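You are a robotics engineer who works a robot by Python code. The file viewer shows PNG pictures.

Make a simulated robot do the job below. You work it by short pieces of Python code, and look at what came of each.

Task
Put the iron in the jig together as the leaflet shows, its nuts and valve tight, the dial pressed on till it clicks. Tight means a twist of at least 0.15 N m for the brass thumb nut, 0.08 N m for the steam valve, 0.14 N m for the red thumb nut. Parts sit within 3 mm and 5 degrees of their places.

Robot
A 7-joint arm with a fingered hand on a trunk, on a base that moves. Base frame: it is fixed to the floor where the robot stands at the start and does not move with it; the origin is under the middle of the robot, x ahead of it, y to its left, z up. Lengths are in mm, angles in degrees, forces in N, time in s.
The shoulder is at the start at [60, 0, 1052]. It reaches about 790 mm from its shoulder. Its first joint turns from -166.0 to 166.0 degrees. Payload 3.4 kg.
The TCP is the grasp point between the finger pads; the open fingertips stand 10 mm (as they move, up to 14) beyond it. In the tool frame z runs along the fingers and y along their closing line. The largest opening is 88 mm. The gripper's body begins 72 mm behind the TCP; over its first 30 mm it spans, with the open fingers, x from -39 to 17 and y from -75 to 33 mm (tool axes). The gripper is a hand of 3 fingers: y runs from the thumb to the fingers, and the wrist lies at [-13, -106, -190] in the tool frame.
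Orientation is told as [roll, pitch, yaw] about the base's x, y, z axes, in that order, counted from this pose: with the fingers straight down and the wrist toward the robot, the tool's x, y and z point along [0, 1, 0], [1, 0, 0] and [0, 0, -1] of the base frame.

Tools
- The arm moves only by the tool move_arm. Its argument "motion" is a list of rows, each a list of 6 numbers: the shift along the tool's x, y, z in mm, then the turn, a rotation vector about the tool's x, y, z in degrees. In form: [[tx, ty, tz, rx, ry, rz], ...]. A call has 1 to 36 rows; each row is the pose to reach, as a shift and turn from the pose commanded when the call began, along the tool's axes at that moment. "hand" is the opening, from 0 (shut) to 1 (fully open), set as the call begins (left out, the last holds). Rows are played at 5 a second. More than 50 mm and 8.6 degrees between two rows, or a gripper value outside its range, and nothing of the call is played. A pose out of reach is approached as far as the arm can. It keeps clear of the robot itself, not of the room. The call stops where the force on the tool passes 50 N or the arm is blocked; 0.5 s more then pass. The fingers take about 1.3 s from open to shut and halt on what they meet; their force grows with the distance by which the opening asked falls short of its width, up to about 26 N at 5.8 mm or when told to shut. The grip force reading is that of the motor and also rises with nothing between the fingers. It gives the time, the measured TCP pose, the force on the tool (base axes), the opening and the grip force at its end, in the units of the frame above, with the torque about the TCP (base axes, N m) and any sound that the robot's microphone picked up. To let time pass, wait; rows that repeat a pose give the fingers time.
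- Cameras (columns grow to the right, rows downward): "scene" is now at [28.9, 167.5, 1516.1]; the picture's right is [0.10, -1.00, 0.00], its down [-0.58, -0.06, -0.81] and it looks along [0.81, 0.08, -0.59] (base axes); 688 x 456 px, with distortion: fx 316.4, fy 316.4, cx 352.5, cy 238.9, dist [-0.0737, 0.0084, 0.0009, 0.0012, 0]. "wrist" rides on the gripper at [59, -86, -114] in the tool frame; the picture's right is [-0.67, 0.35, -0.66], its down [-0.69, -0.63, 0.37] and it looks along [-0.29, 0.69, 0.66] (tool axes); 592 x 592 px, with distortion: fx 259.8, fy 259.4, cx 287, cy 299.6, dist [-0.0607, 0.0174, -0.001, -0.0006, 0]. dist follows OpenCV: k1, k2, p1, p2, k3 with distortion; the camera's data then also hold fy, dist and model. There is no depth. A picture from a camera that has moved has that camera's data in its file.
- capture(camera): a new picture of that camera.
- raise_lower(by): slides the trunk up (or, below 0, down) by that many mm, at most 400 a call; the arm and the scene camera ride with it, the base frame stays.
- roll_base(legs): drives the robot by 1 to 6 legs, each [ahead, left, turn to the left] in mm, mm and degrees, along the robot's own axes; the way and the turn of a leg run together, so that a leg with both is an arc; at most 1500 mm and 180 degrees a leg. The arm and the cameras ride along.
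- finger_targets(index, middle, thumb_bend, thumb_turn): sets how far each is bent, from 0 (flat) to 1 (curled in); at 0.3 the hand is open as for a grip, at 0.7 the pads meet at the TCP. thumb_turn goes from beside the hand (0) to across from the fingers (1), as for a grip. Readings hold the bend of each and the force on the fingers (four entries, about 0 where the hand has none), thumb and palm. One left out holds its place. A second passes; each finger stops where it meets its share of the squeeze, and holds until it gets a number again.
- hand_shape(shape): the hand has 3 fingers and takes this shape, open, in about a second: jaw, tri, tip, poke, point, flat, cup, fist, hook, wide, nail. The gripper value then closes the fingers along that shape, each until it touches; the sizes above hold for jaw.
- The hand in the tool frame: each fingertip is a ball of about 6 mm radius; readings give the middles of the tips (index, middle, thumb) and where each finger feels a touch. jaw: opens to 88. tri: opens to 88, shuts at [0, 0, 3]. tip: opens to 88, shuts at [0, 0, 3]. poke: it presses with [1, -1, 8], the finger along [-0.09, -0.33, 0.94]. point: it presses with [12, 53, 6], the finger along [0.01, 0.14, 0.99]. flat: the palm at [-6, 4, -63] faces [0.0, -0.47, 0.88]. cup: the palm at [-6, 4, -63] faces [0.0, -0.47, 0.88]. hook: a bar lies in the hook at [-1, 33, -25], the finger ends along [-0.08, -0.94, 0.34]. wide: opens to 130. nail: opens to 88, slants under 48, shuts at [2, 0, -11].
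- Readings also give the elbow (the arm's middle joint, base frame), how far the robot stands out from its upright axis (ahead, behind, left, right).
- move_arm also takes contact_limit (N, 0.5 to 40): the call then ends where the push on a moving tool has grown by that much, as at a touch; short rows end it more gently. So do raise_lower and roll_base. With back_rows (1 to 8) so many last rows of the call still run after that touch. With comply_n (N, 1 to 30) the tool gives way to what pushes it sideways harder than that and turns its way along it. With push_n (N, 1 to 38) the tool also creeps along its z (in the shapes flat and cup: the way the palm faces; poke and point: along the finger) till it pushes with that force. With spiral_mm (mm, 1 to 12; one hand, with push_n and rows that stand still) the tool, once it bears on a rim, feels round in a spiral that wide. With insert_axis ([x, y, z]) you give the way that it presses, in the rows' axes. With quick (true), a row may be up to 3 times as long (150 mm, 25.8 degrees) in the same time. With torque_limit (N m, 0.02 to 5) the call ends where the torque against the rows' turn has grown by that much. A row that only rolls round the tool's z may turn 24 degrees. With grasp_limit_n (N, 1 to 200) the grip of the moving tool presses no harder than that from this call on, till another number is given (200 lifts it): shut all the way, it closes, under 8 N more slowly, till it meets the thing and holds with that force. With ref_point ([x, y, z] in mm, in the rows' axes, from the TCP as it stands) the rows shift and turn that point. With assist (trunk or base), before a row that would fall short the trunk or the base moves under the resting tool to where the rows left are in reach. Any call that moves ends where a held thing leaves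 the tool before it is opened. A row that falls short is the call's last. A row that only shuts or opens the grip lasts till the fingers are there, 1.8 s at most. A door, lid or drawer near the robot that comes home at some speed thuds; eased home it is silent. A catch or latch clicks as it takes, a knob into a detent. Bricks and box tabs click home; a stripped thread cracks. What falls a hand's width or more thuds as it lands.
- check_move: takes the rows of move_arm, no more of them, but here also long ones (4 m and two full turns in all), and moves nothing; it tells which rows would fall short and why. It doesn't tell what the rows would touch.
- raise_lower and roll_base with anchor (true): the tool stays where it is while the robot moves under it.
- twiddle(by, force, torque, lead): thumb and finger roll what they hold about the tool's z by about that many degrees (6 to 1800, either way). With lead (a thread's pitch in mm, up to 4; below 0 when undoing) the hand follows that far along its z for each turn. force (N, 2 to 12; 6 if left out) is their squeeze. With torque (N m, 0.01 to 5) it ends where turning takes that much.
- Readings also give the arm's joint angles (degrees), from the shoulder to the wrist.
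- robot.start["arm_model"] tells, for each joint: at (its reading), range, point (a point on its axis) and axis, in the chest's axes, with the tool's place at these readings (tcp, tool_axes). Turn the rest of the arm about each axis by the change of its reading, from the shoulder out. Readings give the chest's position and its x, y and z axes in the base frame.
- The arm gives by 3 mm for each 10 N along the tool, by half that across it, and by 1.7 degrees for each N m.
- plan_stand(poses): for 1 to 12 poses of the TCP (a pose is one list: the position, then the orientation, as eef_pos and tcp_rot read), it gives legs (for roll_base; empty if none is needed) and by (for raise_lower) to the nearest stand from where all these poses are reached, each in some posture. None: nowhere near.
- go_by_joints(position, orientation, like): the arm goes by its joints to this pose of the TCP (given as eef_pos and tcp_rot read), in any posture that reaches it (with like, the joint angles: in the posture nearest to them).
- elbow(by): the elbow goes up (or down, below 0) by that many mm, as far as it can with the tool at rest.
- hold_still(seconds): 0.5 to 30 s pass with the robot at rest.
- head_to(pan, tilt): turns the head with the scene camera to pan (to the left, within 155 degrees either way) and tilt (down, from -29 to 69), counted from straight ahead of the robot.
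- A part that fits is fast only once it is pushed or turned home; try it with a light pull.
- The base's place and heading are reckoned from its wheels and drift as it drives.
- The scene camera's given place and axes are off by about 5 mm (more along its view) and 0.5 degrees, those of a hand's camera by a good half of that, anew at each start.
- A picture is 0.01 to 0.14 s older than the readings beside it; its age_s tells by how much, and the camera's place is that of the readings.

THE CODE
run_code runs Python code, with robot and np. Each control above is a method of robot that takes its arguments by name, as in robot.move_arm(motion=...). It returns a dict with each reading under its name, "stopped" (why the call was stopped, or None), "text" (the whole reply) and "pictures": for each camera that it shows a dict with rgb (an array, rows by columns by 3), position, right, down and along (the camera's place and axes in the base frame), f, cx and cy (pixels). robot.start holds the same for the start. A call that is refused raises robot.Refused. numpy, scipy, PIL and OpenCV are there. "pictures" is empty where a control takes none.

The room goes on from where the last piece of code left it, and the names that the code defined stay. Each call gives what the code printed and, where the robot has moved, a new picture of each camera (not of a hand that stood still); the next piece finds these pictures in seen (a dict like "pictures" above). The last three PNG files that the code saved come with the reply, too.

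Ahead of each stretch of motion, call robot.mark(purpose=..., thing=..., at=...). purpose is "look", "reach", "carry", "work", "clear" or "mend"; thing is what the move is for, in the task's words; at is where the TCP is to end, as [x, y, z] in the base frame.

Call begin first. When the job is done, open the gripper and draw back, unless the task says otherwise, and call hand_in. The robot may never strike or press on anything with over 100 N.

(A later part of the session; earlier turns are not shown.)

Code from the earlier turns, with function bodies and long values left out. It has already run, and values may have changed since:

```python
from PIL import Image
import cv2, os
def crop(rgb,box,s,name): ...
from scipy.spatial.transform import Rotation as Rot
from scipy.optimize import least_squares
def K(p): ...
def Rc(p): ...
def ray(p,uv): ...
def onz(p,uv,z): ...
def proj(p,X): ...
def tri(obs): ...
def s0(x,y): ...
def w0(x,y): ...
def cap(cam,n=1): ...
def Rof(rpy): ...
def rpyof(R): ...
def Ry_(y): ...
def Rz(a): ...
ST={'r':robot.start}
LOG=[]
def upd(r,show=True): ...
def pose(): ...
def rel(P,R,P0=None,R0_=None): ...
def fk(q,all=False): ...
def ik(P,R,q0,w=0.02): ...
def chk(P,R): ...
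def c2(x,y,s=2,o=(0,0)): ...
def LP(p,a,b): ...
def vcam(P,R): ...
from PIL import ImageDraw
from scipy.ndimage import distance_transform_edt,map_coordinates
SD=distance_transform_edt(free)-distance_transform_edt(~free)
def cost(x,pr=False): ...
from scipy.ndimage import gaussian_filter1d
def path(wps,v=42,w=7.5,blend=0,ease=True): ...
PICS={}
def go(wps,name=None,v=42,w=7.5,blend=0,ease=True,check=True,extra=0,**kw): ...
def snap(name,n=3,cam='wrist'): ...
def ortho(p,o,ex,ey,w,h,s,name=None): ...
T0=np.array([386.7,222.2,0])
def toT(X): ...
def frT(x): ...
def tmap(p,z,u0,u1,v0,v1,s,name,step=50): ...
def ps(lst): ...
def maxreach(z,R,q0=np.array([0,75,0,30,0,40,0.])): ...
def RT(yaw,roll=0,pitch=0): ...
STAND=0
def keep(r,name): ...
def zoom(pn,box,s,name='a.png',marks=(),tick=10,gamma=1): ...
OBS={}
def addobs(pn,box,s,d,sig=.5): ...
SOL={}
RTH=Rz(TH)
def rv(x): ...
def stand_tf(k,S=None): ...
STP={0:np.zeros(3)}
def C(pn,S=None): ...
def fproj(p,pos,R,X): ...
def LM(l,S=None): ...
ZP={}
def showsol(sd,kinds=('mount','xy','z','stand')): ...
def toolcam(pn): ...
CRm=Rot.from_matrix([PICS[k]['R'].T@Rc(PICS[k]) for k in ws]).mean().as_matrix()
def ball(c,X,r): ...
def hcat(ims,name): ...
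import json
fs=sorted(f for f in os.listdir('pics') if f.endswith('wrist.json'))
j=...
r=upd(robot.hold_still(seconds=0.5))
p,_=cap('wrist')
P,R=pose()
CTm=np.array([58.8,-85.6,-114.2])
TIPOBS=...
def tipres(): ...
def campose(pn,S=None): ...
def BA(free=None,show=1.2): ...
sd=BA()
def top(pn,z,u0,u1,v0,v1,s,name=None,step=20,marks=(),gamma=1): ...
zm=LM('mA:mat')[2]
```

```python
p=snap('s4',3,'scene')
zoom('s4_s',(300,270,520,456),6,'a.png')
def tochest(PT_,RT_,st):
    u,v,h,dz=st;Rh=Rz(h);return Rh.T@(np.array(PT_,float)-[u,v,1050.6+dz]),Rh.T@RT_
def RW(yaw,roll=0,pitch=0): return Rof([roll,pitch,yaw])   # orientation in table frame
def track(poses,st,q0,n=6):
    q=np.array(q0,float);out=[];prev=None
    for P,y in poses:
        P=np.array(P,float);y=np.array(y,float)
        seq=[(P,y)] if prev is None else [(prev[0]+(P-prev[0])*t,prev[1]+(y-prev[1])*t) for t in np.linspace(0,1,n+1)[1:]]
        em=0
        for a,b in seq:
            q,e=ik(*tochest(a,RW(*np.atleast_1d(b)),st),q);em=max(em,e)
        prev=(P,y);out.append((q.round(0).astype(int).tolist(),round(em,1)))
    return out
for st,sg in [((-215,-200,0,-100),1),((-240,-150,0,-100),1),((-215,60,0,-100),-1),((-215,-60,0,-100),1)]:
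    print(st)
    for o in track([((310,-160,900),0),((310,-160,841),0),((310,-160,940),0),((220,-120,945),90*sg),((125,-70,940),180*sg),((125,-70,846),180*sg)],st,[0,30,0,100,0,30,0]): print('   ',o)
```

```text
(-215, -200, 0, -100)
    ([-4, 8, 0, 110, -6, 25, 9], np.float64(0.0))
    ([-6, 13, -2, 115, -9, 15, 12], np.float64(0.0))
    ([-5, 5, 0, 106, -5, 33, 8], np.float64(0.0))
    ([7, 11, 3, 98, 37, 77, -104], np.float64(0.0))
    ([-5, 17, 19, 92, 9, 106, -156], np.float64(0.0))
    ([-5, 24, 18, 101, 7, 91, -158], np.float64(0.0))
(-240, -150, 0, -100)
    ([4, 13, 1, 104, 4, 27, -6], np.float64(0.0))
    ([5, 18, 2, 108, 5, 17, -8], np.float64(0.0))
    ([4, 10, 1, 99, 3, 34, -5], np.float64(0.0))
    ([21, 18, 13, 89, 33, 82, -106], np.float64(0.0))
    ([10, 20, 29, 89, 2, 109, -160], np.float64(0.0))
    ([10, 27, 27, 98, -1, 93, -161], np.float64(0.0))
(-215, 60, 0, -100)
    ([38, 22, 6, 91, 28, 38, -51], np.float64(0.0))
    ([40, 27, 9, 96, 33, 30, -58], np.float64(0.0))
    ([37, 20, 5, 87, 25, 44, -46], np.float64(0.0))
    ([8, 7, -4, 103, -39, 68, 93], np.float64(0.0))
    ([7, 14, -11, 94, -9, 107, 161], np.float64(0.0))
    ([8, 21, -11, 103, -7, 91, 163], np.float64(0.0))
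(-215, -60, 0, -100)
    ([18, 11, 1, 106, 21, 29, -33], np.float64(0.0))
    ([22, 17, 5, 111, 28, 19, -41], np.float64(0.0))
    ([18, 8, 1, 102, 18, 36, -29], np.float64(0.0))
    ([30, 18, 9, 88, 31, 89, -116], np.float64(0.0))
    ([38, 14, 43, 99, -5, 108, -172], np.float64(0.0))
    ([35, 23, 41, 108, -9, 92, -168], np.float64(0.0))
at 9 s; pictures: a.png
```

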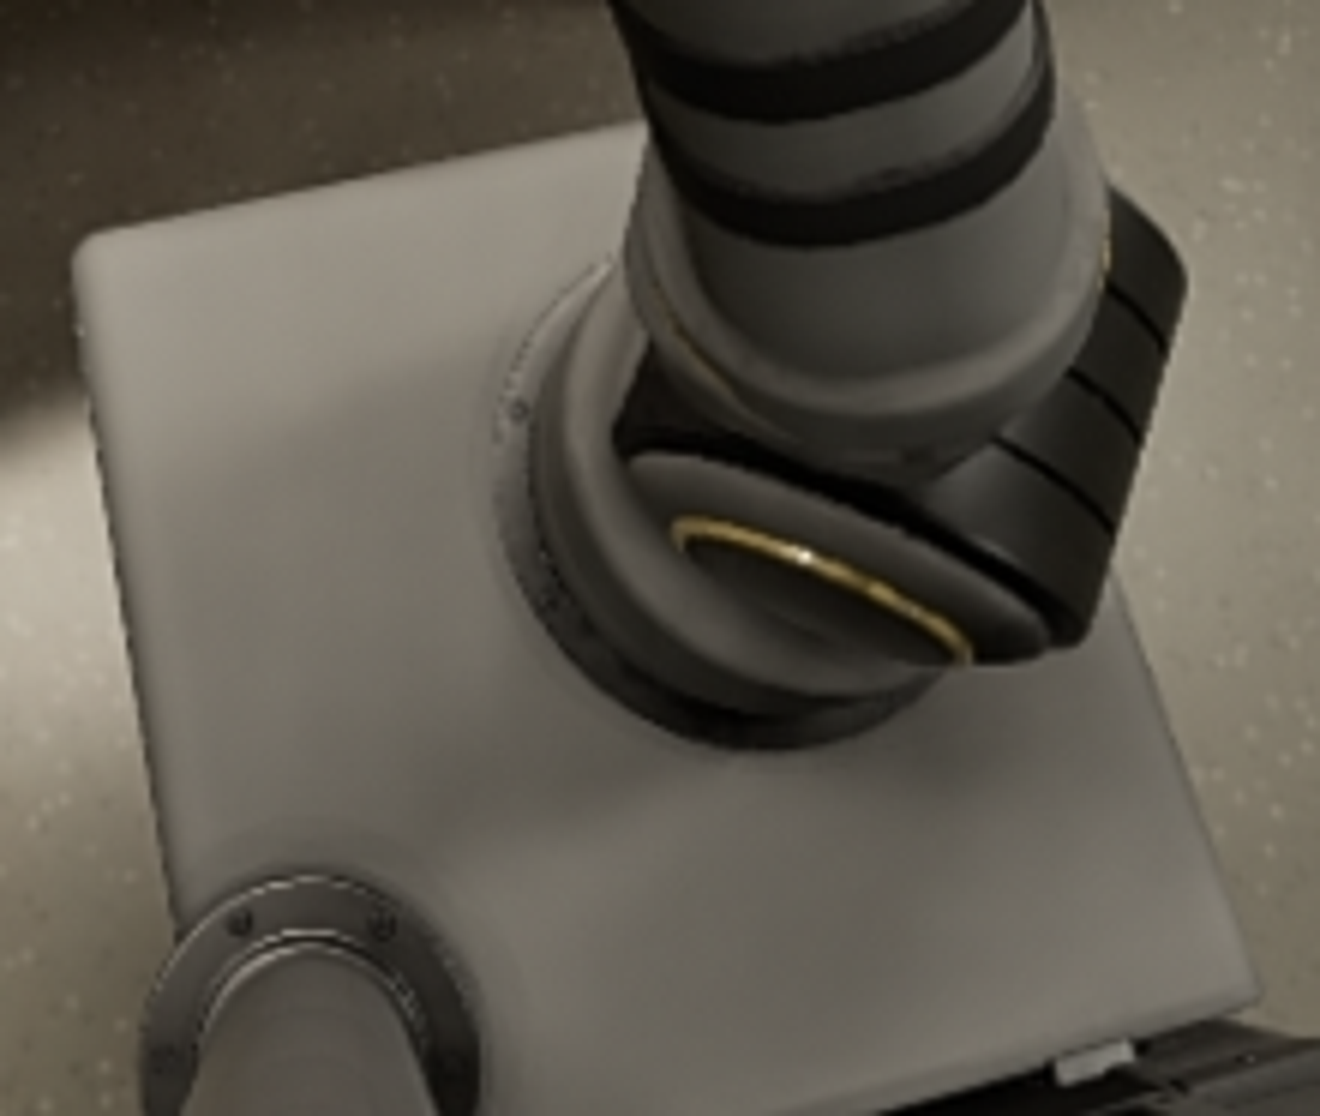

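```python
pp=PICS['s4_s'];pts=[c2(x,y,6,(300,270)) for x,y in [(600,265),(520,350),(495,470),(530,600),(620,705),(760,750),(870,725),(930,675)]]
s=least_squares(lambda x:[np.linalg.norm(onz(pp,uv,x[0])[:2]-[60,0])-x[1] for uv in pts],[860,70]);print(s.x,s.fun)
for z in (s.x[0],s.x[0]-8): print([onz(pp,c2(x,y,6,(300,270)),z) for x,y in [(70,238),(640,120),(1262,1000)]])
st=(-230,-190,0,0)
q1,e=ik(*tochest((310,-160,915),RW(0),st),np.array([0,30,0,100,0,30,0.]));print(q1,e)
qa=np.array(ST['r']['joint angles'])
for t in np.linspace(0,1,9):
    p,R_=fk(qa+(q1-qa)*t);print(p+[st[0],st[1],1050.6],rpyof(R_))
for o in track([((310,-160,900),0),((310,-160,841),0),((310,-160,940),0),((220,-120,945),90),((125,-70,940),180),((125,-70,846),180),((200,-150,930),90),((265,-265,840),20),((109,1,930),-26),((109,1,860),-26)],st,q1): print('   ',o)
```

```text
[888.57  74.85] [ 5.8   5.39  2.59 -0.1  -1.34 -3.37 -4.07 -4.91]
[array([179.19, 188.22, 888.57]), array([179.6 ,   0.56, 888.57]), array([-101.66,  -96.95,  888.57])]
[array([181.56, 188.8 , 880.57]), array([181.97,  -1.4 , 880.57]), array([-103.09, -100.23,  880.57])]
[ -6.4   19.35  -4.1  112.2   -2.26  11.52   5.04] 0.00899399170591287
[271.53 -97.5  960.19] [ 0.28  0.03 36.21]
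[ 277.   -104.6  1006.67] [-3.19 -2.76 31.41]
[ 280.58 -114.06 1042.51] [-3.39 -6.39 26.03]
[ 284.86 -126.01 1060.29] [-0.95 -9.01 20.22]
[ 291.33 -137.96 1056.75] [ 2.64 -9.49 14.36]
[ 298.96 -147.11 1033.31] [ 5.54 -7.74  9.09]
[ 305.18 -152.63  995.68] [ 6.35 -4.65  4.87]
[ 308.4  -156.17  952.78] [ 4.44 -1.61  1.81]
[ 310. -160.  915.] [0. 0. 0.]
    ([-6, 21, -4, 113, -2, 9, 5], np.float64(0.0))
    ([-7, 30, -4, 113, -2, 0, 6], np.float64(0.0))
    ([-6, 16, -4, 111, -2, 16, 5], np.float64(0.0))
    ([38, 26, 40, 103, 24, 60, -104], np.float64(0.0))
    ([22, 36, 51, 98, -8, 92, -146], np.float64(0.0))
    ([17, 47, 45, 100, -16, 80, -145], np.float64(0.0))
    ([44, 25, 40, 108, 25, 59, -110], np.float64(0.0))
    ([49, 33, 32, 117, 49, 11, -91], np.float64(0.0))
    ([20, 4, 73, 133, 126, -53, -64], np.float64(0.0))
    ([4, 25, 59, 135, 102, -59, -43], np.float64(0.0))
at 9 s; pictures: none, as the robot has not moved
```

```python
def toO(P,R=None,k=None):
    """table frame -> odometry frame of the present stand"""
    A,b=stand_tf(STAND if k is None else k);Po=A.T@(np.array(P,float)-b)
    return Po if R is None else (Po,A.T@R)
def here():
    A,b=stand_tf(STAND);P,R=pose();return A@P+b,A@R
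def hp(): P,R=here();r=rpyof(R);print('  T:',P.round(1),'yaw %.1f roll %.1f pitch %.1f'%(r[2],r[0],r[1]),'q',np.round(ST['r']['joint angles']).astype(int).tolist(),'chest z',ST['r']['chest position'][2])
def basepose():
    x,y,h=ST['r']['robot x, y, heading'];A,b=stand_tf(STAND);p=A@np.array([x,y,0])+b;return p[0],p[1],h+np.degrees(np.arctan2(A[1,0],A[0,0]))
def newstand():
    global STAND
    A,b=stand_tf(STAND);old=SOL.get(('stand',STAND),np.zeros(3));STAND+=1
    x,y,h=ST['r']['robot x, y, heading'];piv=np.array([x,y,0.]);STP[STAND]=piv
    d=(A@piv+b)-RTH.T@(piv-T0);SOL[('stand',STAND)]=np.r_[d[:2],old[2]]
def legto(u,v,h=0):
    u0,v0,h0=basepose();t=h-h0;d=Rz(h0+t/2).T@np.array([u-u0,v-v0,0]);k=1 if abs(t)<.01 else np.radians(t/2)/np.sin(np.radians(t/2))
    return [float(d[0]*k),float(d[1]*k),float(t)]
def roll(u,v,h=0,**kw):
    r=upd(robot.roll_base(legs=[legto(u,v,h)],**kw));newstand();print('  base',np.round(basepose(),1));hp();return r
def mark(purpose,thing,P): robot.mark(purpose=purpose,thing=thing,at=[round(float(x),1) for x in toO(P)])
def goT(wps,**kw):
    if isinstance(wps,tuple): wps=[wps]
    r=go([toO(P,R) for P,R in wps],**kw);hp();return r
def gojT(P,R,like):
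    Po,Ro=toO(P,R);r=upd(robot.go_by_joints(position=list(map(float,Po)),orientation=list(map(float,rpyof(Ro))),like=list(map(float,like))));hp();return r
mark('reach','heating element',(310,-160,841))
print(legto(-230,-190));roll(-230,-190)
q1,e=ik(*tochest((300,-160,1000),RW(0),(*basepose(),0)),np.array([0,20,0,100,0,30,0.]));print(q1,e)
gojT((300,-160,1000),RW(0),q1)
upd(robot.raise_lower(by=-90));hp()
snap('el1',3);snap('el1',2,'scene');
```

```text
[199.33262128790852, -24.842384872360768, 11.0]
t 10.4 pos [677.6, 182.1, 961.0] rot [0.2, 0.0, 47.3] F [0.4, -0.4, -0.1] T [0.05, -0.01, -0.02] open 86.5 gf 0.0 stop None
  base [-221.2 -192.6    0.3]
  T: [278.1 -94.4 961. ] yaw 36.4 roll 0.2 pitch 0.0 q [128, -20, 125, 112, 64, 40, -78] chest z 1051.9
[ -2.97   6.75  -0.01 111.21  -4.64  25.13   6.79] 0.006280056998830339
t 14.0 pos [712.3, 122.6, 999.4] rot [0.0, 0.0, 11.0] F [-0.5, 0.1, 0.3] T [0.01, 0.04, 0.01] open 86.5 gf 0.1 stop None
  T: [ 300.9 -159.4  999.4] yaw 0.1 roll 0.0 pitch 0.0 q [1, 7, 4, 111, -5, 25, 6] chest z 1052.0
t 15.7 pos [711.5, 122.4, 910.4] rot [-0.1, 0.0, 11.0] F [0.6, -0.4, -0.1] T [-0.01, -0.01, 0.0] open 86.5 gf 0.1 stop None
  T: [ 300.1 -159.4  910.4] yaw 0.1 roll -0.1 pitch 0.0 q [-3, 7, 0, 111, -4, 25, 5] chest z 961.3
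at 16 s; pictures: scene, wrist
```

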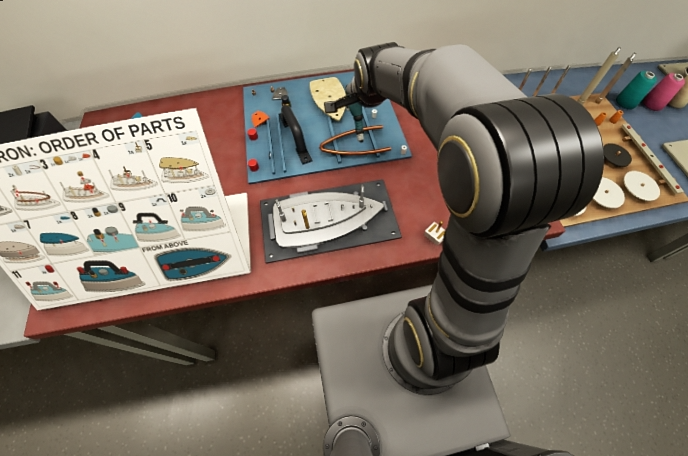

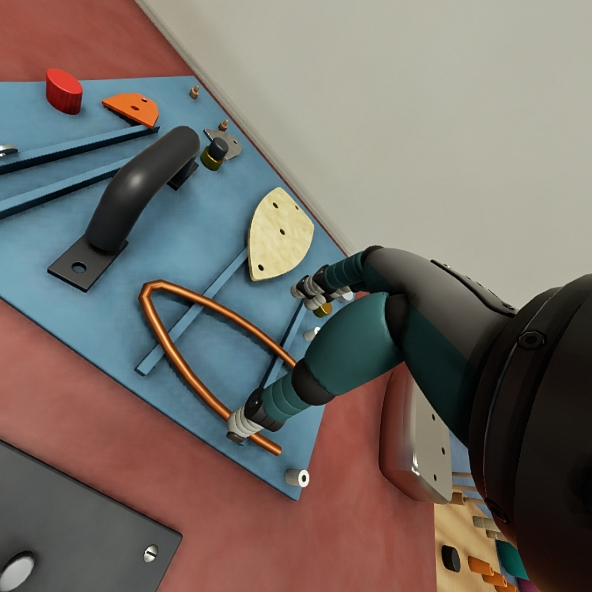

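```python
EOBS={}
SOL[('z','table')]=np.array([820.]);
RECTS=[(['pA','pB','pC','pD'],'plate'),(['mA','mB','mC','mD'],'mat')]
def undist(p,uv): return cv2.undistortPointsIter(np.array(uv,float).reshape(-1,1,2),K(p),np.array(p['dist'],float),None,None,(3,50,1e-9))[:,0]
def findedges(pn,rng=5):
    p=PICS[pn];pos,R=campose(pn);a=p['rgb'].astype(float);rg=a[...,0]-a[...,1];out=[];H,W=rg.shape
    for cs,zt in RECTS:
        cen=np.mean([LM(c+':'+zt) for c in cs],0)
        for i in range(4):
            ca,cb=cs[i],cs[(i+1)%4];A,B=LM(ca+':'+zt),LM(cb+':'+zt);n=np.cross(B-A,[0,0,1]);n/=np.linalg.norm(n)
            if n@(A-cen)<0:n=-n
            z='table' if n@(pos-A)>0 else zt;A,B=LM(ca+':'+z),LM(cb+':'+z)
            X=A+np.linspace(.03,.97,70)[:,None]*(B-A);Xc=(X-pos)@R;X=X[(Xc[:,2]>20)&(np.hypot(Xc[:,0],Xc[:,1])<1.7*Xc[:,2])]
            if not len(X): continue
            uv=fproj(p,pos,R,X);t=fproj(p,pos,R,X+(B-A)*1e-3)-uv;t/=np.linalg.norm(t,axis=1)[:,None];nn=np.c_[-t[:,1],t[:,0]]
            nn*=np.sign(((fproj(p,pos,R,X+n)-uv)*nn).sum(1))[:,None];found=[]
            s=np.arange(-rng-2.5,rng+2.51,.25)
            for q,tt,m in zip(uv,t,nn):
                if not(rng+4<q[0]<W-rng-5 and rng+4<q[1]<H-rng-5): continue
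                if pn[-1]=='w' and SD[int(q[1]),int(q[0])]<-3: continue
                pr=np.mean([map_coordinates(rg,(q+k*tt+s[:,None]*m).T[::-1],order=1) for k in(-1.5,-.5,.5,1.5)],0)
                g=gaussian_filter1d(pr,3,order=1);j=10+np.argmax(g[10:-10])
                if j<=10 or j>=len(s)-11: continue
                lo,hi=pr[j-10],pr[j+10]
                if not(hi>35 and lo<12 and hi<125): continue
                d=s[j]+.25*.5*(g[j-1]-g[j+1])/(g[j-1]-2*g[j]+g[j+1]);found.append((q+d*m,d,q@t[0]))
            if len(found)<5: continue
            d=np.array([f[1] for f in found]);x=np.array([f[2] for f in found]);ok=np.abs(d-np.median(d))<3
            for _ in range(3):
                if ok.sum()<4: break
                c=np.polyfit(x[ok],d[ok],1);ok=np.abs(d-np.polyval(c,x))<.7
            f=[ff[0] for ff,o in zip(found,ok) if o]
            if len(f)<5: continue
            f=np.array(f)[np.unique(np.linspace(0,len(f)-1,min(len(f),12)).astype(int))]
            out.append((ca+':'+z,cb+':'+z,undist(p,f),f,1.0 if z=='table' else .6))
    EOBS[pn]=out
def eres(pn,pos,R):
    r=[]
    for a,b,n,_,sg in EOBS.get(pn,[]):
        l=np.cross((LM(a)-pos)@R,(LM(b)-pos)@R);l/=np.hypot(l[0],l[1]);r.append((n@l[:2]+l[2])*PICS[pn]['f']/sg)
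    return np.concatenate(r) if r else np.zeros(0)
def BA(free=None,show=1.3):
    pics=sorted({k[0] for k in OBS}|{k for k in EOBS if EOBS[k]});keys={}
    for (pn,l),o in OBS.items():
        a,b=l.split(':')
        if ('z',b) not in SOL:
            ob=[(C(q),OBS[(q,l)][:2]) for q in pics if (q,l) in OBS]
            SOL[('z',b)]=np.array([float(ZP[b][0] if b in ZP else (tri(ob)[0][2] if len(ob)>1 else 835.))])
        if ('xy',a) not in SOL: SOL[('xy',a)]=onz(C(pn),o[:2],SOL[('z',b)][0])[:2]
        keys[('xy',a)]=None;keys[('z',b)]=None
    keys[('z','table')]=None
    for pn in pics:
        keys[('noise',pn)]=np.array([.5]*3+[.1]*3) if pn[-1]=='w' else np.array([.8]*3+[.12]*3)
        keys[('mount',pn[-1])]=np.array([3,3,3,.3,.3,.3]) if pn[-1]=='w' else np.array([5,5,8,.5,.5,.5])
        if PICS[pn]['stand']>0: keys[('stand',PICS[pn]['stand'])]=np.array([50,50,5.])
    for k,s in keys.items():
        if k not in SOL: SOL[k]=np.zeros(len(s))
    ks=[k for k in keys if free is None or free(k)];idx=np.r_[0,np.cumsum([len(SOL[k]) for k in ks])]
    by={pn:[] for pn in pics}
    for (q,l),o in OBS.items(): by[q].append((l,o))
    dep={}
    for pn in pics:
        ls=[l for l,_ in by[pn]]+[l for e in EOBS.get(pn,[]) for l in e[:2]]
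        dep[pn]={('noise',pn),('mount',pn[-1]),('stand',PICS[pn]['stand'])}|{('xy',l.split(':')[0]) for l in ls}|{('z',l.split(':')[1]) for l in ls}
    dep['tips']={('mount','w')}
    pics=[pn for pn in pics if dep[pn]&set(ks)]
    def rp(pn):
        if pn=='tips': return tipres()
        pos,R=campose(pn);e=eres(pn,pos,R)
        if not by[pn]: return e
        o=np.array([o for _,o in by[pn]]);return np.r_[((fproj(PICS[pn],pos,R,np.array([LM(l) for l,_ in by[pn]]))-o[:,:2])/o[:,2:]).ravel(),e]
    for it in range(10):
        H=np.zeros((idx[-1],)*2);g=np.zeros(idx[-1])
        for pn in pics+(['tips'] if ('mount','w') in ks else []):
            r=rp(pn);w=1/np.sqrt(1+(r/2)**2);cols=[];J=[]
            for i,k in enumerate(ks):
                if k in dep[pn]:
                    for j in range(len(SOL[k])):
                        SOL[k][j]+=1e-3;J.append((rp(pn)-r)/1e-3);SOL[k][j]-=1e-3;cols.append(idx[i]+j)
            J=np.array(J).T;H[np.ix_(cols,cols)]+=J.T@(J*w[:,None]);g[cols]+=J.T@(r*w)
        for i,k in enumerate(ks):
            sl=np.arange(idx[i],idx[i+1])
            if keys[k] is not None: H[sl,sl]+=1/keys[k]**2;g[sl]+=SOL[k]/keys[k]**2
            elif k[0]=='z' and k[1] in ZP: H[sl,sl]+=1/ZP[k[1]][1]**2;g[sl]+=(SOL[k]-ZP[k[1]][0])/ZP[k[1]][1]**2
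            else: H[sl,sl]+=1e-4
        dx=-np.linalg.solve(H,g)
        for i,k in enumerate(ks): SOL[k]+=dx[idx[i]:idx[i+1]]
        if np.abs(dx).max()<.02: break
    sd=np.sqrt(np.diag(np.linalg.inv(H)));SD_={k:sd[idx[i]:idx[i+1]] for i,k in enumerate(ks)}
    for pn in pics:
        r=rp(pn)[:2*len(by[pn])].reshape(-1,2)*np.array([o[2] for _,o in by[pn]]).reshape(-1,1)
        bad=[(l,e.round(1).tolist()) for (l,_),e in zip(by[pn],r) if np.abs(e).max()>show]
        e=eres(pn,*campose(pn));j=0
        for a,b,n,_,sg in EOBS.get(pn,[]):
            m=e[j:j+len(n)]*sg;j+=len(n)
            if np.sqrt((m**2).mean())>show*.6: bad.append((a,b,round(float(m.mean()),1)))
        if bad: print(pn,bad)
    return SD_
def loc(*pns,quiet=False):
    st={PICS[p]['stand'] for p in pns}
    fr=lambda k:(k[0]=='stand' and k[1] in st) or (k[0]=='noise' and PICS[k[1]]['stand'] in st)
    for rng in (9,3):
        for p in pns: findedges(p,rng)
        sd=BA(fr,show=99 if rng>3 else 1.3)
    if not quiet: print('loc',[(p,[e[0][:2]+e[1][1] for e in EOBS[p]],SOL.get(('noise',p))) for p in pns],[(k,SOL[k].round(2),sd[k].round(2)) for k in sd if k[0]=='stand'])
for pn in ('st_w','leaf_w','jig1_w','st_s','s2_s'): findedges(pn,3);print(pn,[(e[0],e[1],len(e[2])) for e in EOBS[pn]])
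sd=BA();loc('el1_w','el1_s');sd=BA();showsol(sd,('mount','z','stand'))
zm=LM('mA:mat')[2]
top('el1_w',zm+11,240,420,-290,-50,6,'a.png');
top('el1_w',zm+2,400,600,-200,100,5,'b.png');
```

```text
st_w [('pB:plate', 'pC:plate', 12), ('pC:table', 'pD:table', 12), ('pD:table', 'pA:table', 12), ('mA:mat', 'mB:mat', 12), ('mC:mat', 'mD:mat', 12), ('mD:table', 'mA:table', 12)]
leaf_w [('pA:table', 'pB:table', 12), ('pB:plate', 'pC:plate', 12), ('pC:plate', 'pD:plate', 12), ('pD:table', 'pA:table', 12), ('mC:mat', 'mD:mat', 12), ('mD:table', 'mA:table', 12)]
jig1_w [('pA:plate', 'pB:plate', 12), ('pB:plate', 'pC:plate', 12), ('pC:plate', 'pD:plate', 12), ('pD:table', 'pA:table', 12), ('mA:mat', 'mB:mat', 12), ('mC:mat', 'mD:mat', 7), ('mD:table', 'mA:table', 12)]
st_s [('pA:plate', 'pB:plate', 12), ('pB:plate', 'pC:plate', 12), ('pC:plate', 'pD:plate', 12), ('pD:table', 'pA:table', 12), ('mA:mat', 'mB:mat', 12), ('mC:mat', 'mD:mat', 12), ('mD:table', 'mA:table', 12)]
s2_s [('pA:plate', 'pB:plate', 12), ('pB:plate', 'pC:plate', 12), ('pC:plate', 'pD:plate', 12), ('pD:table', 'pA:table', 12), ('mA:mat', 'mB:mat', 12), ('mC:mat', 'mD:mat', 12), ('mD:table', 'mA:table', 12)]
jig1_w [('pD:plate', [0.3, 1.9])]
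loc [('el1_w', ['pCD', 'mAB', 'mCD', 'mDA'], array([ 0.08,  0.15,  0.6 , -0.01, -0.07, -0.04])), ('el1_s', ['pAB', 'pBC', 'pCD', 'pDA', 'mAB', 'mCD', 'mDA'], array([-0.2 , -0.38,  0.34, -0.07, -0.02, -0.02]))] [(('stand', 1), array([-2.72,  2.91, -0.16]), array([0.51, 0.86, 0.09]))]
jig1_w [('pD:plate', [0.3, 1.8])]
mount s [1.82, 1.54, 5.72, -0.39, 0.05, -0.11]±2.0; w [-1.32, 1.13, -1.07, -0.38, -0.04, -0.0]±1.5
z scr [825.8]±1.5; plate [825.3]±1.4; stud [914.6]±1.3; sh [871.1]±1.4; boss [847.8]±1.3; pipe [906.2]±1.4; pin [860.8]±1.4; mat [826.7]±1.4; k [849.7]±2.2; ls [864.0]±1.5; lp [855.6]±1.5; np [844.4]±1.6; sole [837.7]±1.7; post [834.2]±1.6; table [819.9]±1.4
stand 1 [-2.68, 2.71, -0.16]±1.1
at 16 s; pictures: a.png, b.png
```

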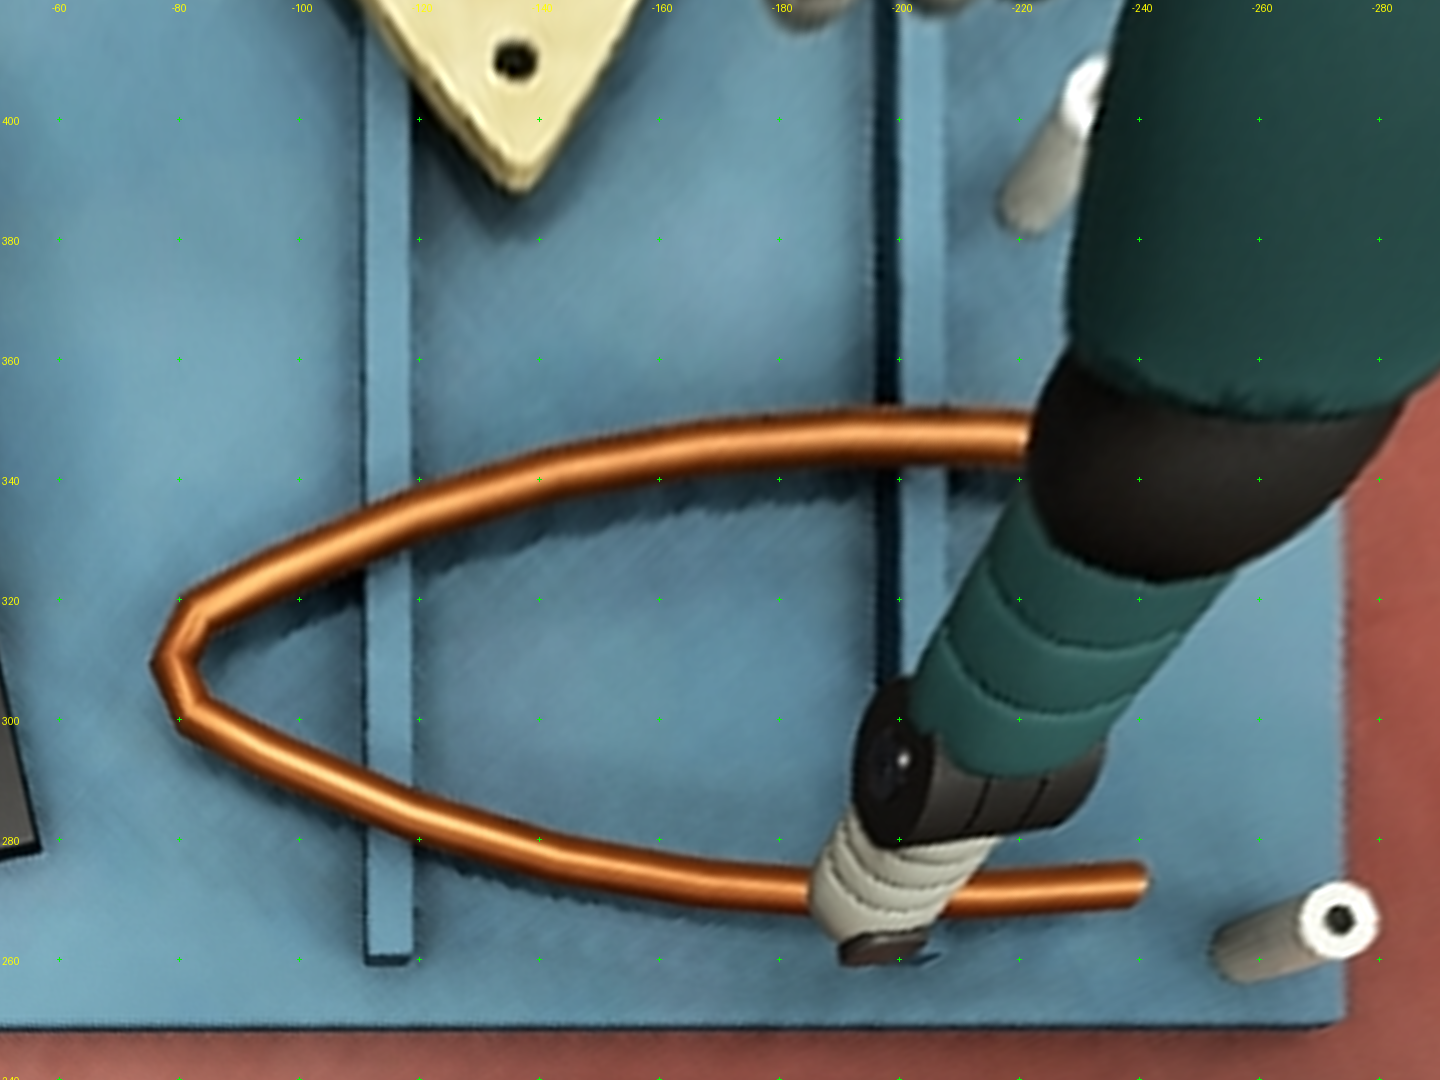

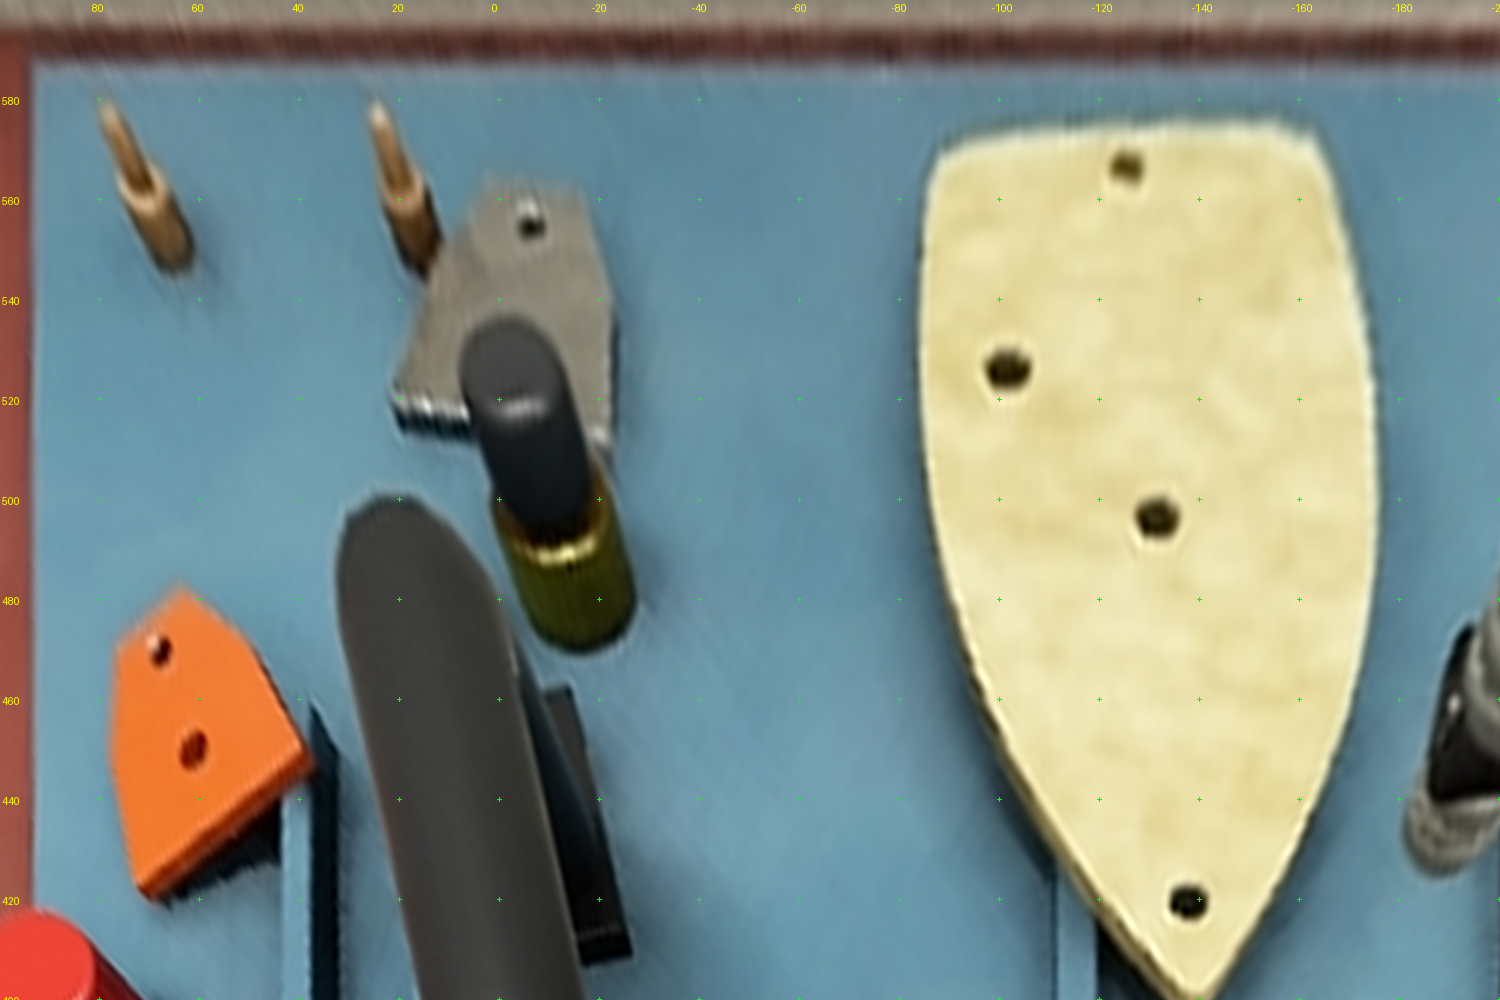

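```python
def grip(hand,limit=None,n=1,**kw):
    if limit is not None: kw['grasp_limit_n']=limit
    r=upd(robot.move_arm(motion=[[0,0,0,0,0,0]]*n,hand=hand,**kw));print('  tips',r['fingertips'],'ff',r['finger forces']);return r
G=np.array([309.6,-163,839.5])
goT((G+[0,0,16],RW(0)))
goT((G,RW(0)),contact_limit=4,v=8)
grip(0,10)
hp();snap('el2',2)
print(ST['r']['text'])
```

```text
t 16.7 pos [724.6, 120.6, 855.3] rot [-0.1, 0.0, 11.0] F [0.0, -0.1, 0.3] T [0.0, 0.02, 0.02] open 86.5 gf 0.1 stop None
    {"joints allow a turn about the tool's z of": [0.0, 0.0]}
  T: [ 310.  -162.4  855.3] yaw -0.1 roll -0.1 pitch 0.0 q [-2, 15, -1, 112, -4, 16, 5] chest z 961.4
t 18.0 pos [724.5, 118.5, 840.1] rot [0.3, 0.0, 11.0] F [-0.6, 0.0, -0.2] T [0.0, 0.01, -0.01] open 86.5 gf 0.0 stop None
    {'touch': [None, None, [-0.3, -42.8, -2.7]], "joints allow a turn about the tool's z of": [0.0, 0.0]}
  T: [ 309.5 -164.4  840.1] yaw -0.1 roll 0.3 pitch 0.0 q [-1, 17, 0, 113, -3, 13, 4] chest z 961.4
t 19.1 pos [724.6, 118.4, 839.8] rot [0.3, 0.0, 11.0] F [0.2, 0.8, 0.5] T [-0.05, 0.04, 0.0] open 81.2 gf 9.8 stop None
    {'mean force': [-0.12, -0.1, 0.18], 'touch': [None, [-9.9, 34.7, 0.6], [0.5, -44.1, -3.7]], "joints allow a turn about the tool's z of": [0.0, 0.0]}
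  tips [[4.7, 44.0, 4.2], [-9.5, 39.0, 3.6], [-0.3, -51.0, 1.2]] ff [0.0, 0.9, 0.1, 0.1, 1.4, 0.0]
  T: [ 309.6 -164.6  839.8] yaw -0.1 roll 0.3 pitch 0.0 q [-1, 17, 0, 113, -3, 13, 4] chest z 961.4
time: 19.1
eef_pos: [724.6, 118.4, 839.8]
tcp_rot: [0.3, 0.0, 11.0]
contact_force: [0.2, 0.8, 0.5]
mean force: [-0.12, -0.1, 0.18]
ft_torque: [-0.05, 0.04, 0.0]
opening: 81.2
grasp_force: 9.8
shape: jaw
bend: [0.34, 0.4, 0.28, 0.97]
finger forces: [0.0, 0.9, 0.1, 0.1, 1.4, 0.0]
fingertips: [[4.7, 44.0, 4.2], [-9.5, 39.0, 3.6], [-0.3, -51.0, 1.2]]
touch: [-, [-9.9, 34.7, 0.6], [0.5, -44.1, -3.7]]
joint angles: [-1.1, 16.8, 0.2, 112.9, -2.6, 13.3, 3.8]
elbow: [369.1, 29.4, 1203.4]
joints allow a turn about the tool's z of: [0.0, 0.0]
trunk travel left (down, up): [-435.0, 155.0]
robot x, y, heading: [205.7, -8.8, 11.2]
stands out: [596.0, 277.0, 273.0, 264.0]
chest position: [203.9, -5.4, 961.4]
chest axes: [[0.9812, 0.1929, 0.0002], [-0.1929, 0.9812, -0.0006], [-0.0003, 0.0005, 1.0]]
head pan, tilt: [-11.9, 62.1]
at 19 s; pictures: scene, wrist
```

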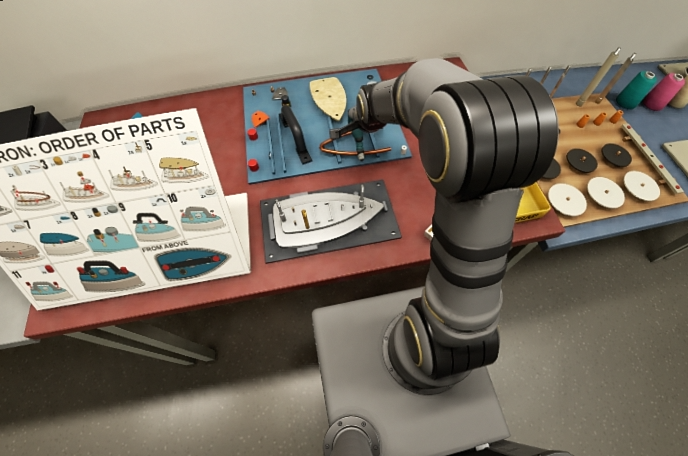

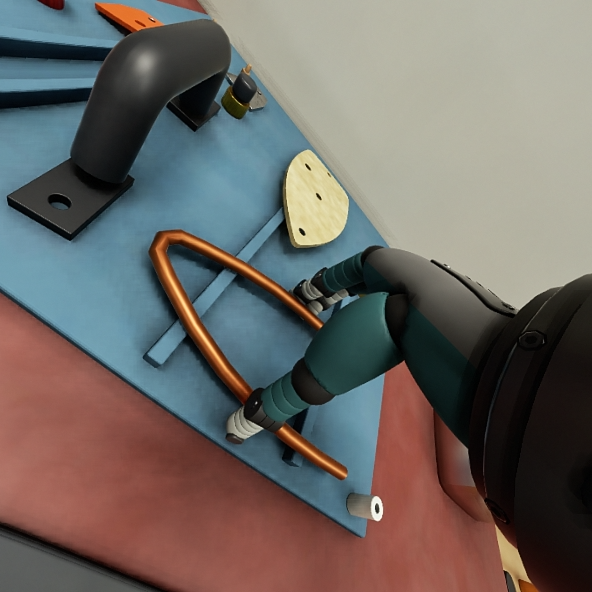

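```python
findedges('el2_w',4);sd=BA();showsol(sd,('mount','z','stand'))
zoom('el2_w',(200,250,380,490),6,'a.png')
hcat([top(k,840.5,255,365,-250,-70,4,None) for k in ('el1_w','el2_w')],'b.png');
```

```text
jig1_w [('pD:plate', [0.3, 1.8])]
mount s [1.83, 1.45, 5.82, -0.39, 0.05, -0.11]±2.0; w [-1.36, 1.11, -1.32, -0.37, -0.03, -0.01]±1.4
z scr [826.4]±1.4; plate [825.9]±1.4; stud [915.1]±1.3; sh [871.6]±1.3; boss [848.3]±1.3; pipe [906.7]±1.3; pin [861.3]±1.3; mat [827.5]±1.3; k [850.3]±2.2; ls [864.5]±1.4; lp [856.2]±1.4; np [844.9]±1.5; sole [838.3]±1.7; post [834.7]±1.5; table [820.5]±1.4
stand 1 [-2.83, 2.98, -0.16]±1.1
at 19 s; pictures: a.png, b.png
```

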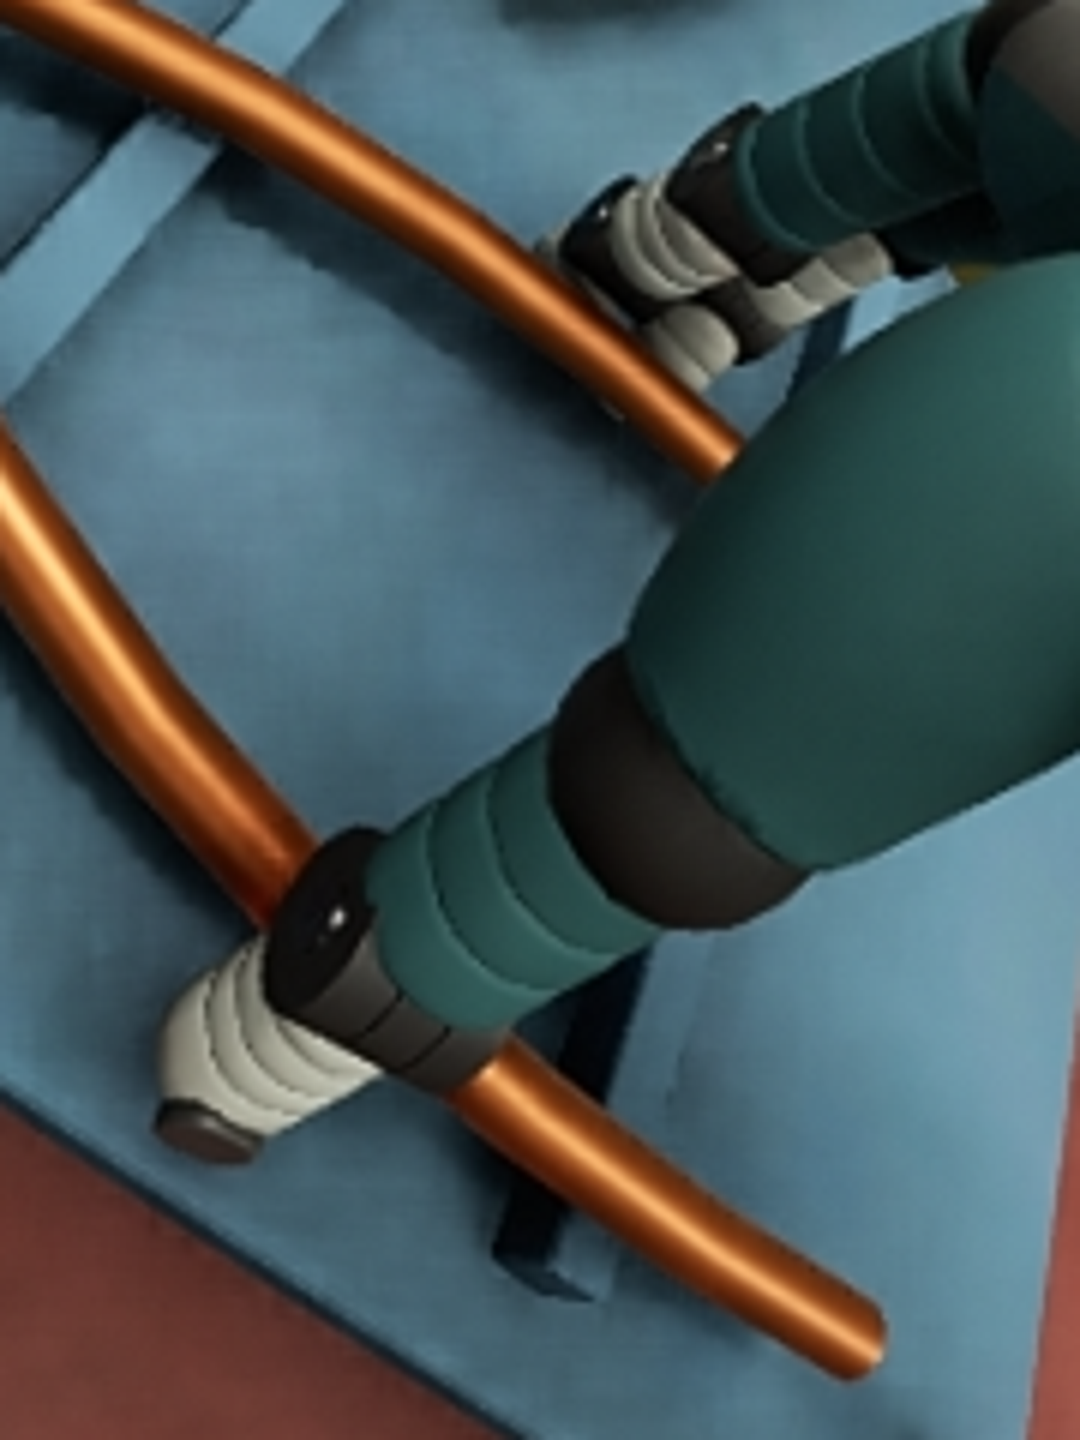

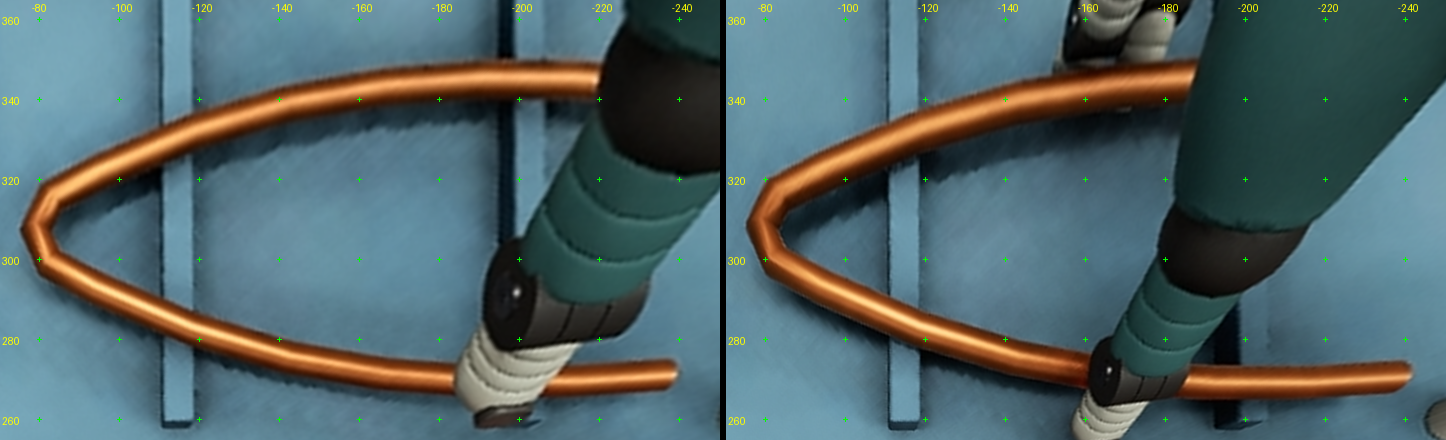

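```python
grip(0,18,n=3);
```

```text
t 19.9 pos [724.3, 118.8, 840.5] rot [0.3, 0.1, 11.0] F [-1.8, -0.4, 2.3] T [-0.05, 0.07, 0.0] open 75.2 gf 18.3 stop None
    {'mean force': [-1.76, -0.01, 1.45], 'touch': [[5.0, 34.4, -2.9], [-9.8, 35.9, -0.4], [0.4, -41.8, -2.1]], "joints allow a turn about the tool's z of": [0.0, 0.0]}
  tips [[4.7, 38.2, 5.2], [-8.7, 36.8, 2.5], [-0.1, -46.4, 1.6]] ff [8.5, 6.4, 0.1, 0.0, 16.3, 0.1]
at 20 s; pictures: scene, wrist
```

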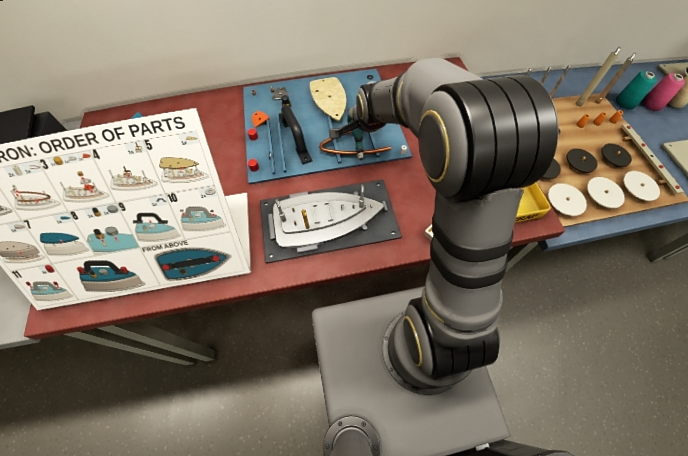

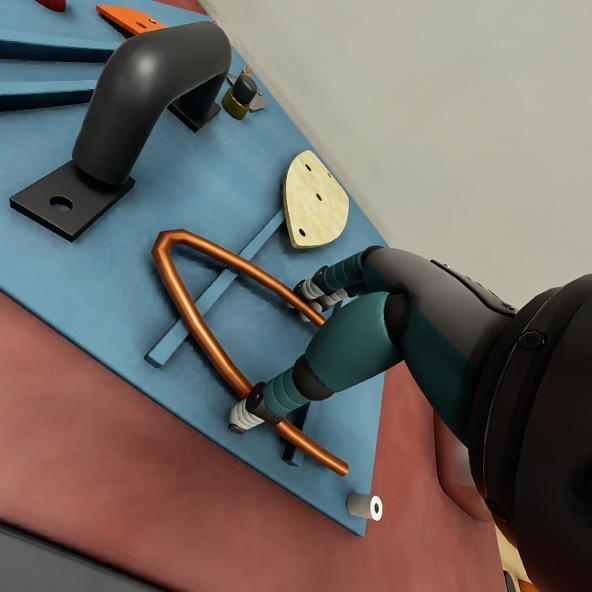

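```python
snap('el3',1)
mark('carry','heating element',(122.5,-64.3,847))
P,R=here()
r=goT([(P+[0,0,35],RW(0)),((280,-160,925),RW(25)),((200,-130,940),RW(100)),((122.5,-64.3,936),RW(180))],blend=1.2)
print(r['fingertips'],r['finger forces'])
snap('el4',3);snap('el4',1,'scene');
```

```text
t 20.9 pos [719.8, 119.8, 874.2] rot [-0.2, 0.2, 15.0] F [0.4, -1.3, 0.0] T [0.01, 0.05, 0.0] open 13.4 gf 18.2 stop stopped in row 4: the held thing left the tool; the commanded pose is now the measured one
    {"joints allow a turn about the tool's z of": [0.0, 0.0], 'stopped in row 4': 'the held thing left the tool; the commanded pose is now the measured one'}
  T: [ 305.  -162.1  874.2] yaw 3.9 roll -0.2 pitch 0.2 q [5, 12, 6, 112, 2, 19, -5] chest z 961.4
[[4.4, 6.2, 0.6], [-9.8, 2.9, 0.9], [1.1, -0.6, -3.6]] [0.0, 0.0, 0.1, 0.0, 0.1, 0.0]
at 21 s; pictures: scene, wrist
```

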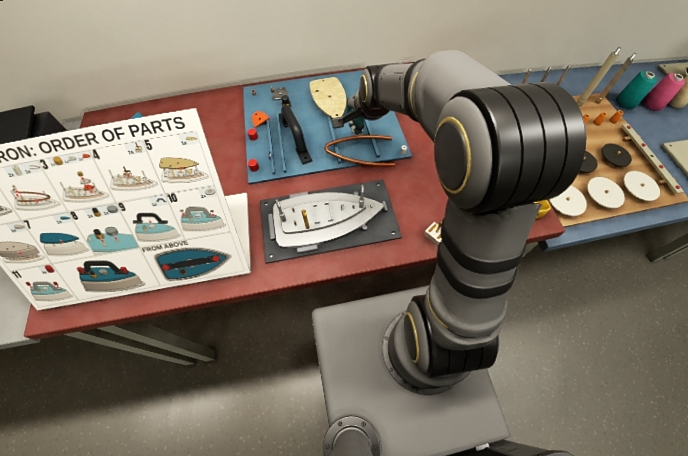

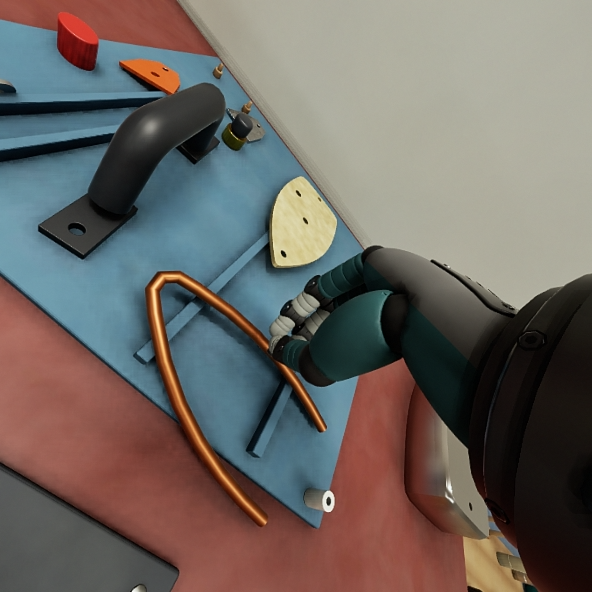

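```python
def side(pn,x0,name=None,s=7,y=(-75,65),z=(-70,20)):
    c=toolcam(pn);a=ortho(c,[x0,y[0],z[0]],np.array([0,1.,0]),np.array([0,0,1.]),y[1]-y[0],z[1]-z[0],s);im=Image.fromarray(a);d=ImageDraw.Draw(im)
    for yy in range(-70,70,10):
        d.text(((yy-y[0])*s-6,0),str(yy),fill=(255,255,0))
        for zz in range(-60,20,10): X,Y=(yy-y[0])*s,(zz-z[0])*s;d.line([X-2,Y,X+2,Y],fill=(0,255,0));d.line([X,Y-2,X,Y+2],fill=(0,255,0))
    for zz in range(-60,20,10): d.text((0,(zz-z[0])*s-5),str(zz),fill=(255,255,0))
    for t in PICS[pn]['tips']: X,Y=(t[1]-y[0])*s,(t[2]-z[0])*s;d.ellipse([X-6*s,Y-6*s,X+6*s,Y+6*s],outline=(255,0,0))
    if name: im.save(name)
    return im
def vcat(ims,name):
    H=sum(i.height for i in ims)+6*(len(ims)-1);W=max(i.width for i in ims);o=Image.new('RGB',(W,H));y=0
    for i in ims: o.paste(i,(0,y));y+=i.height+6
    if name:o.save(name)
    return o
hcat([vcat([side('st_w',2,s=5),side('el3_w',2,s=5)],None),vcat([side('leaf_w',2,s=5),side('el4_w',2,s=5)],None)],'a.png')
findedges('el4_w',4);findedges('el4_s',3);sd=BA()
hcat([top('el4_w',838,215,365,-280,-60,4,None),top('el4_s',838,215,365,-280,-60,3,None)],'b.png');
```

```text
jig1_w [('pD:plate', [0.3, 1.8])]
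at 21 s; pictures: a.png, b.png
```

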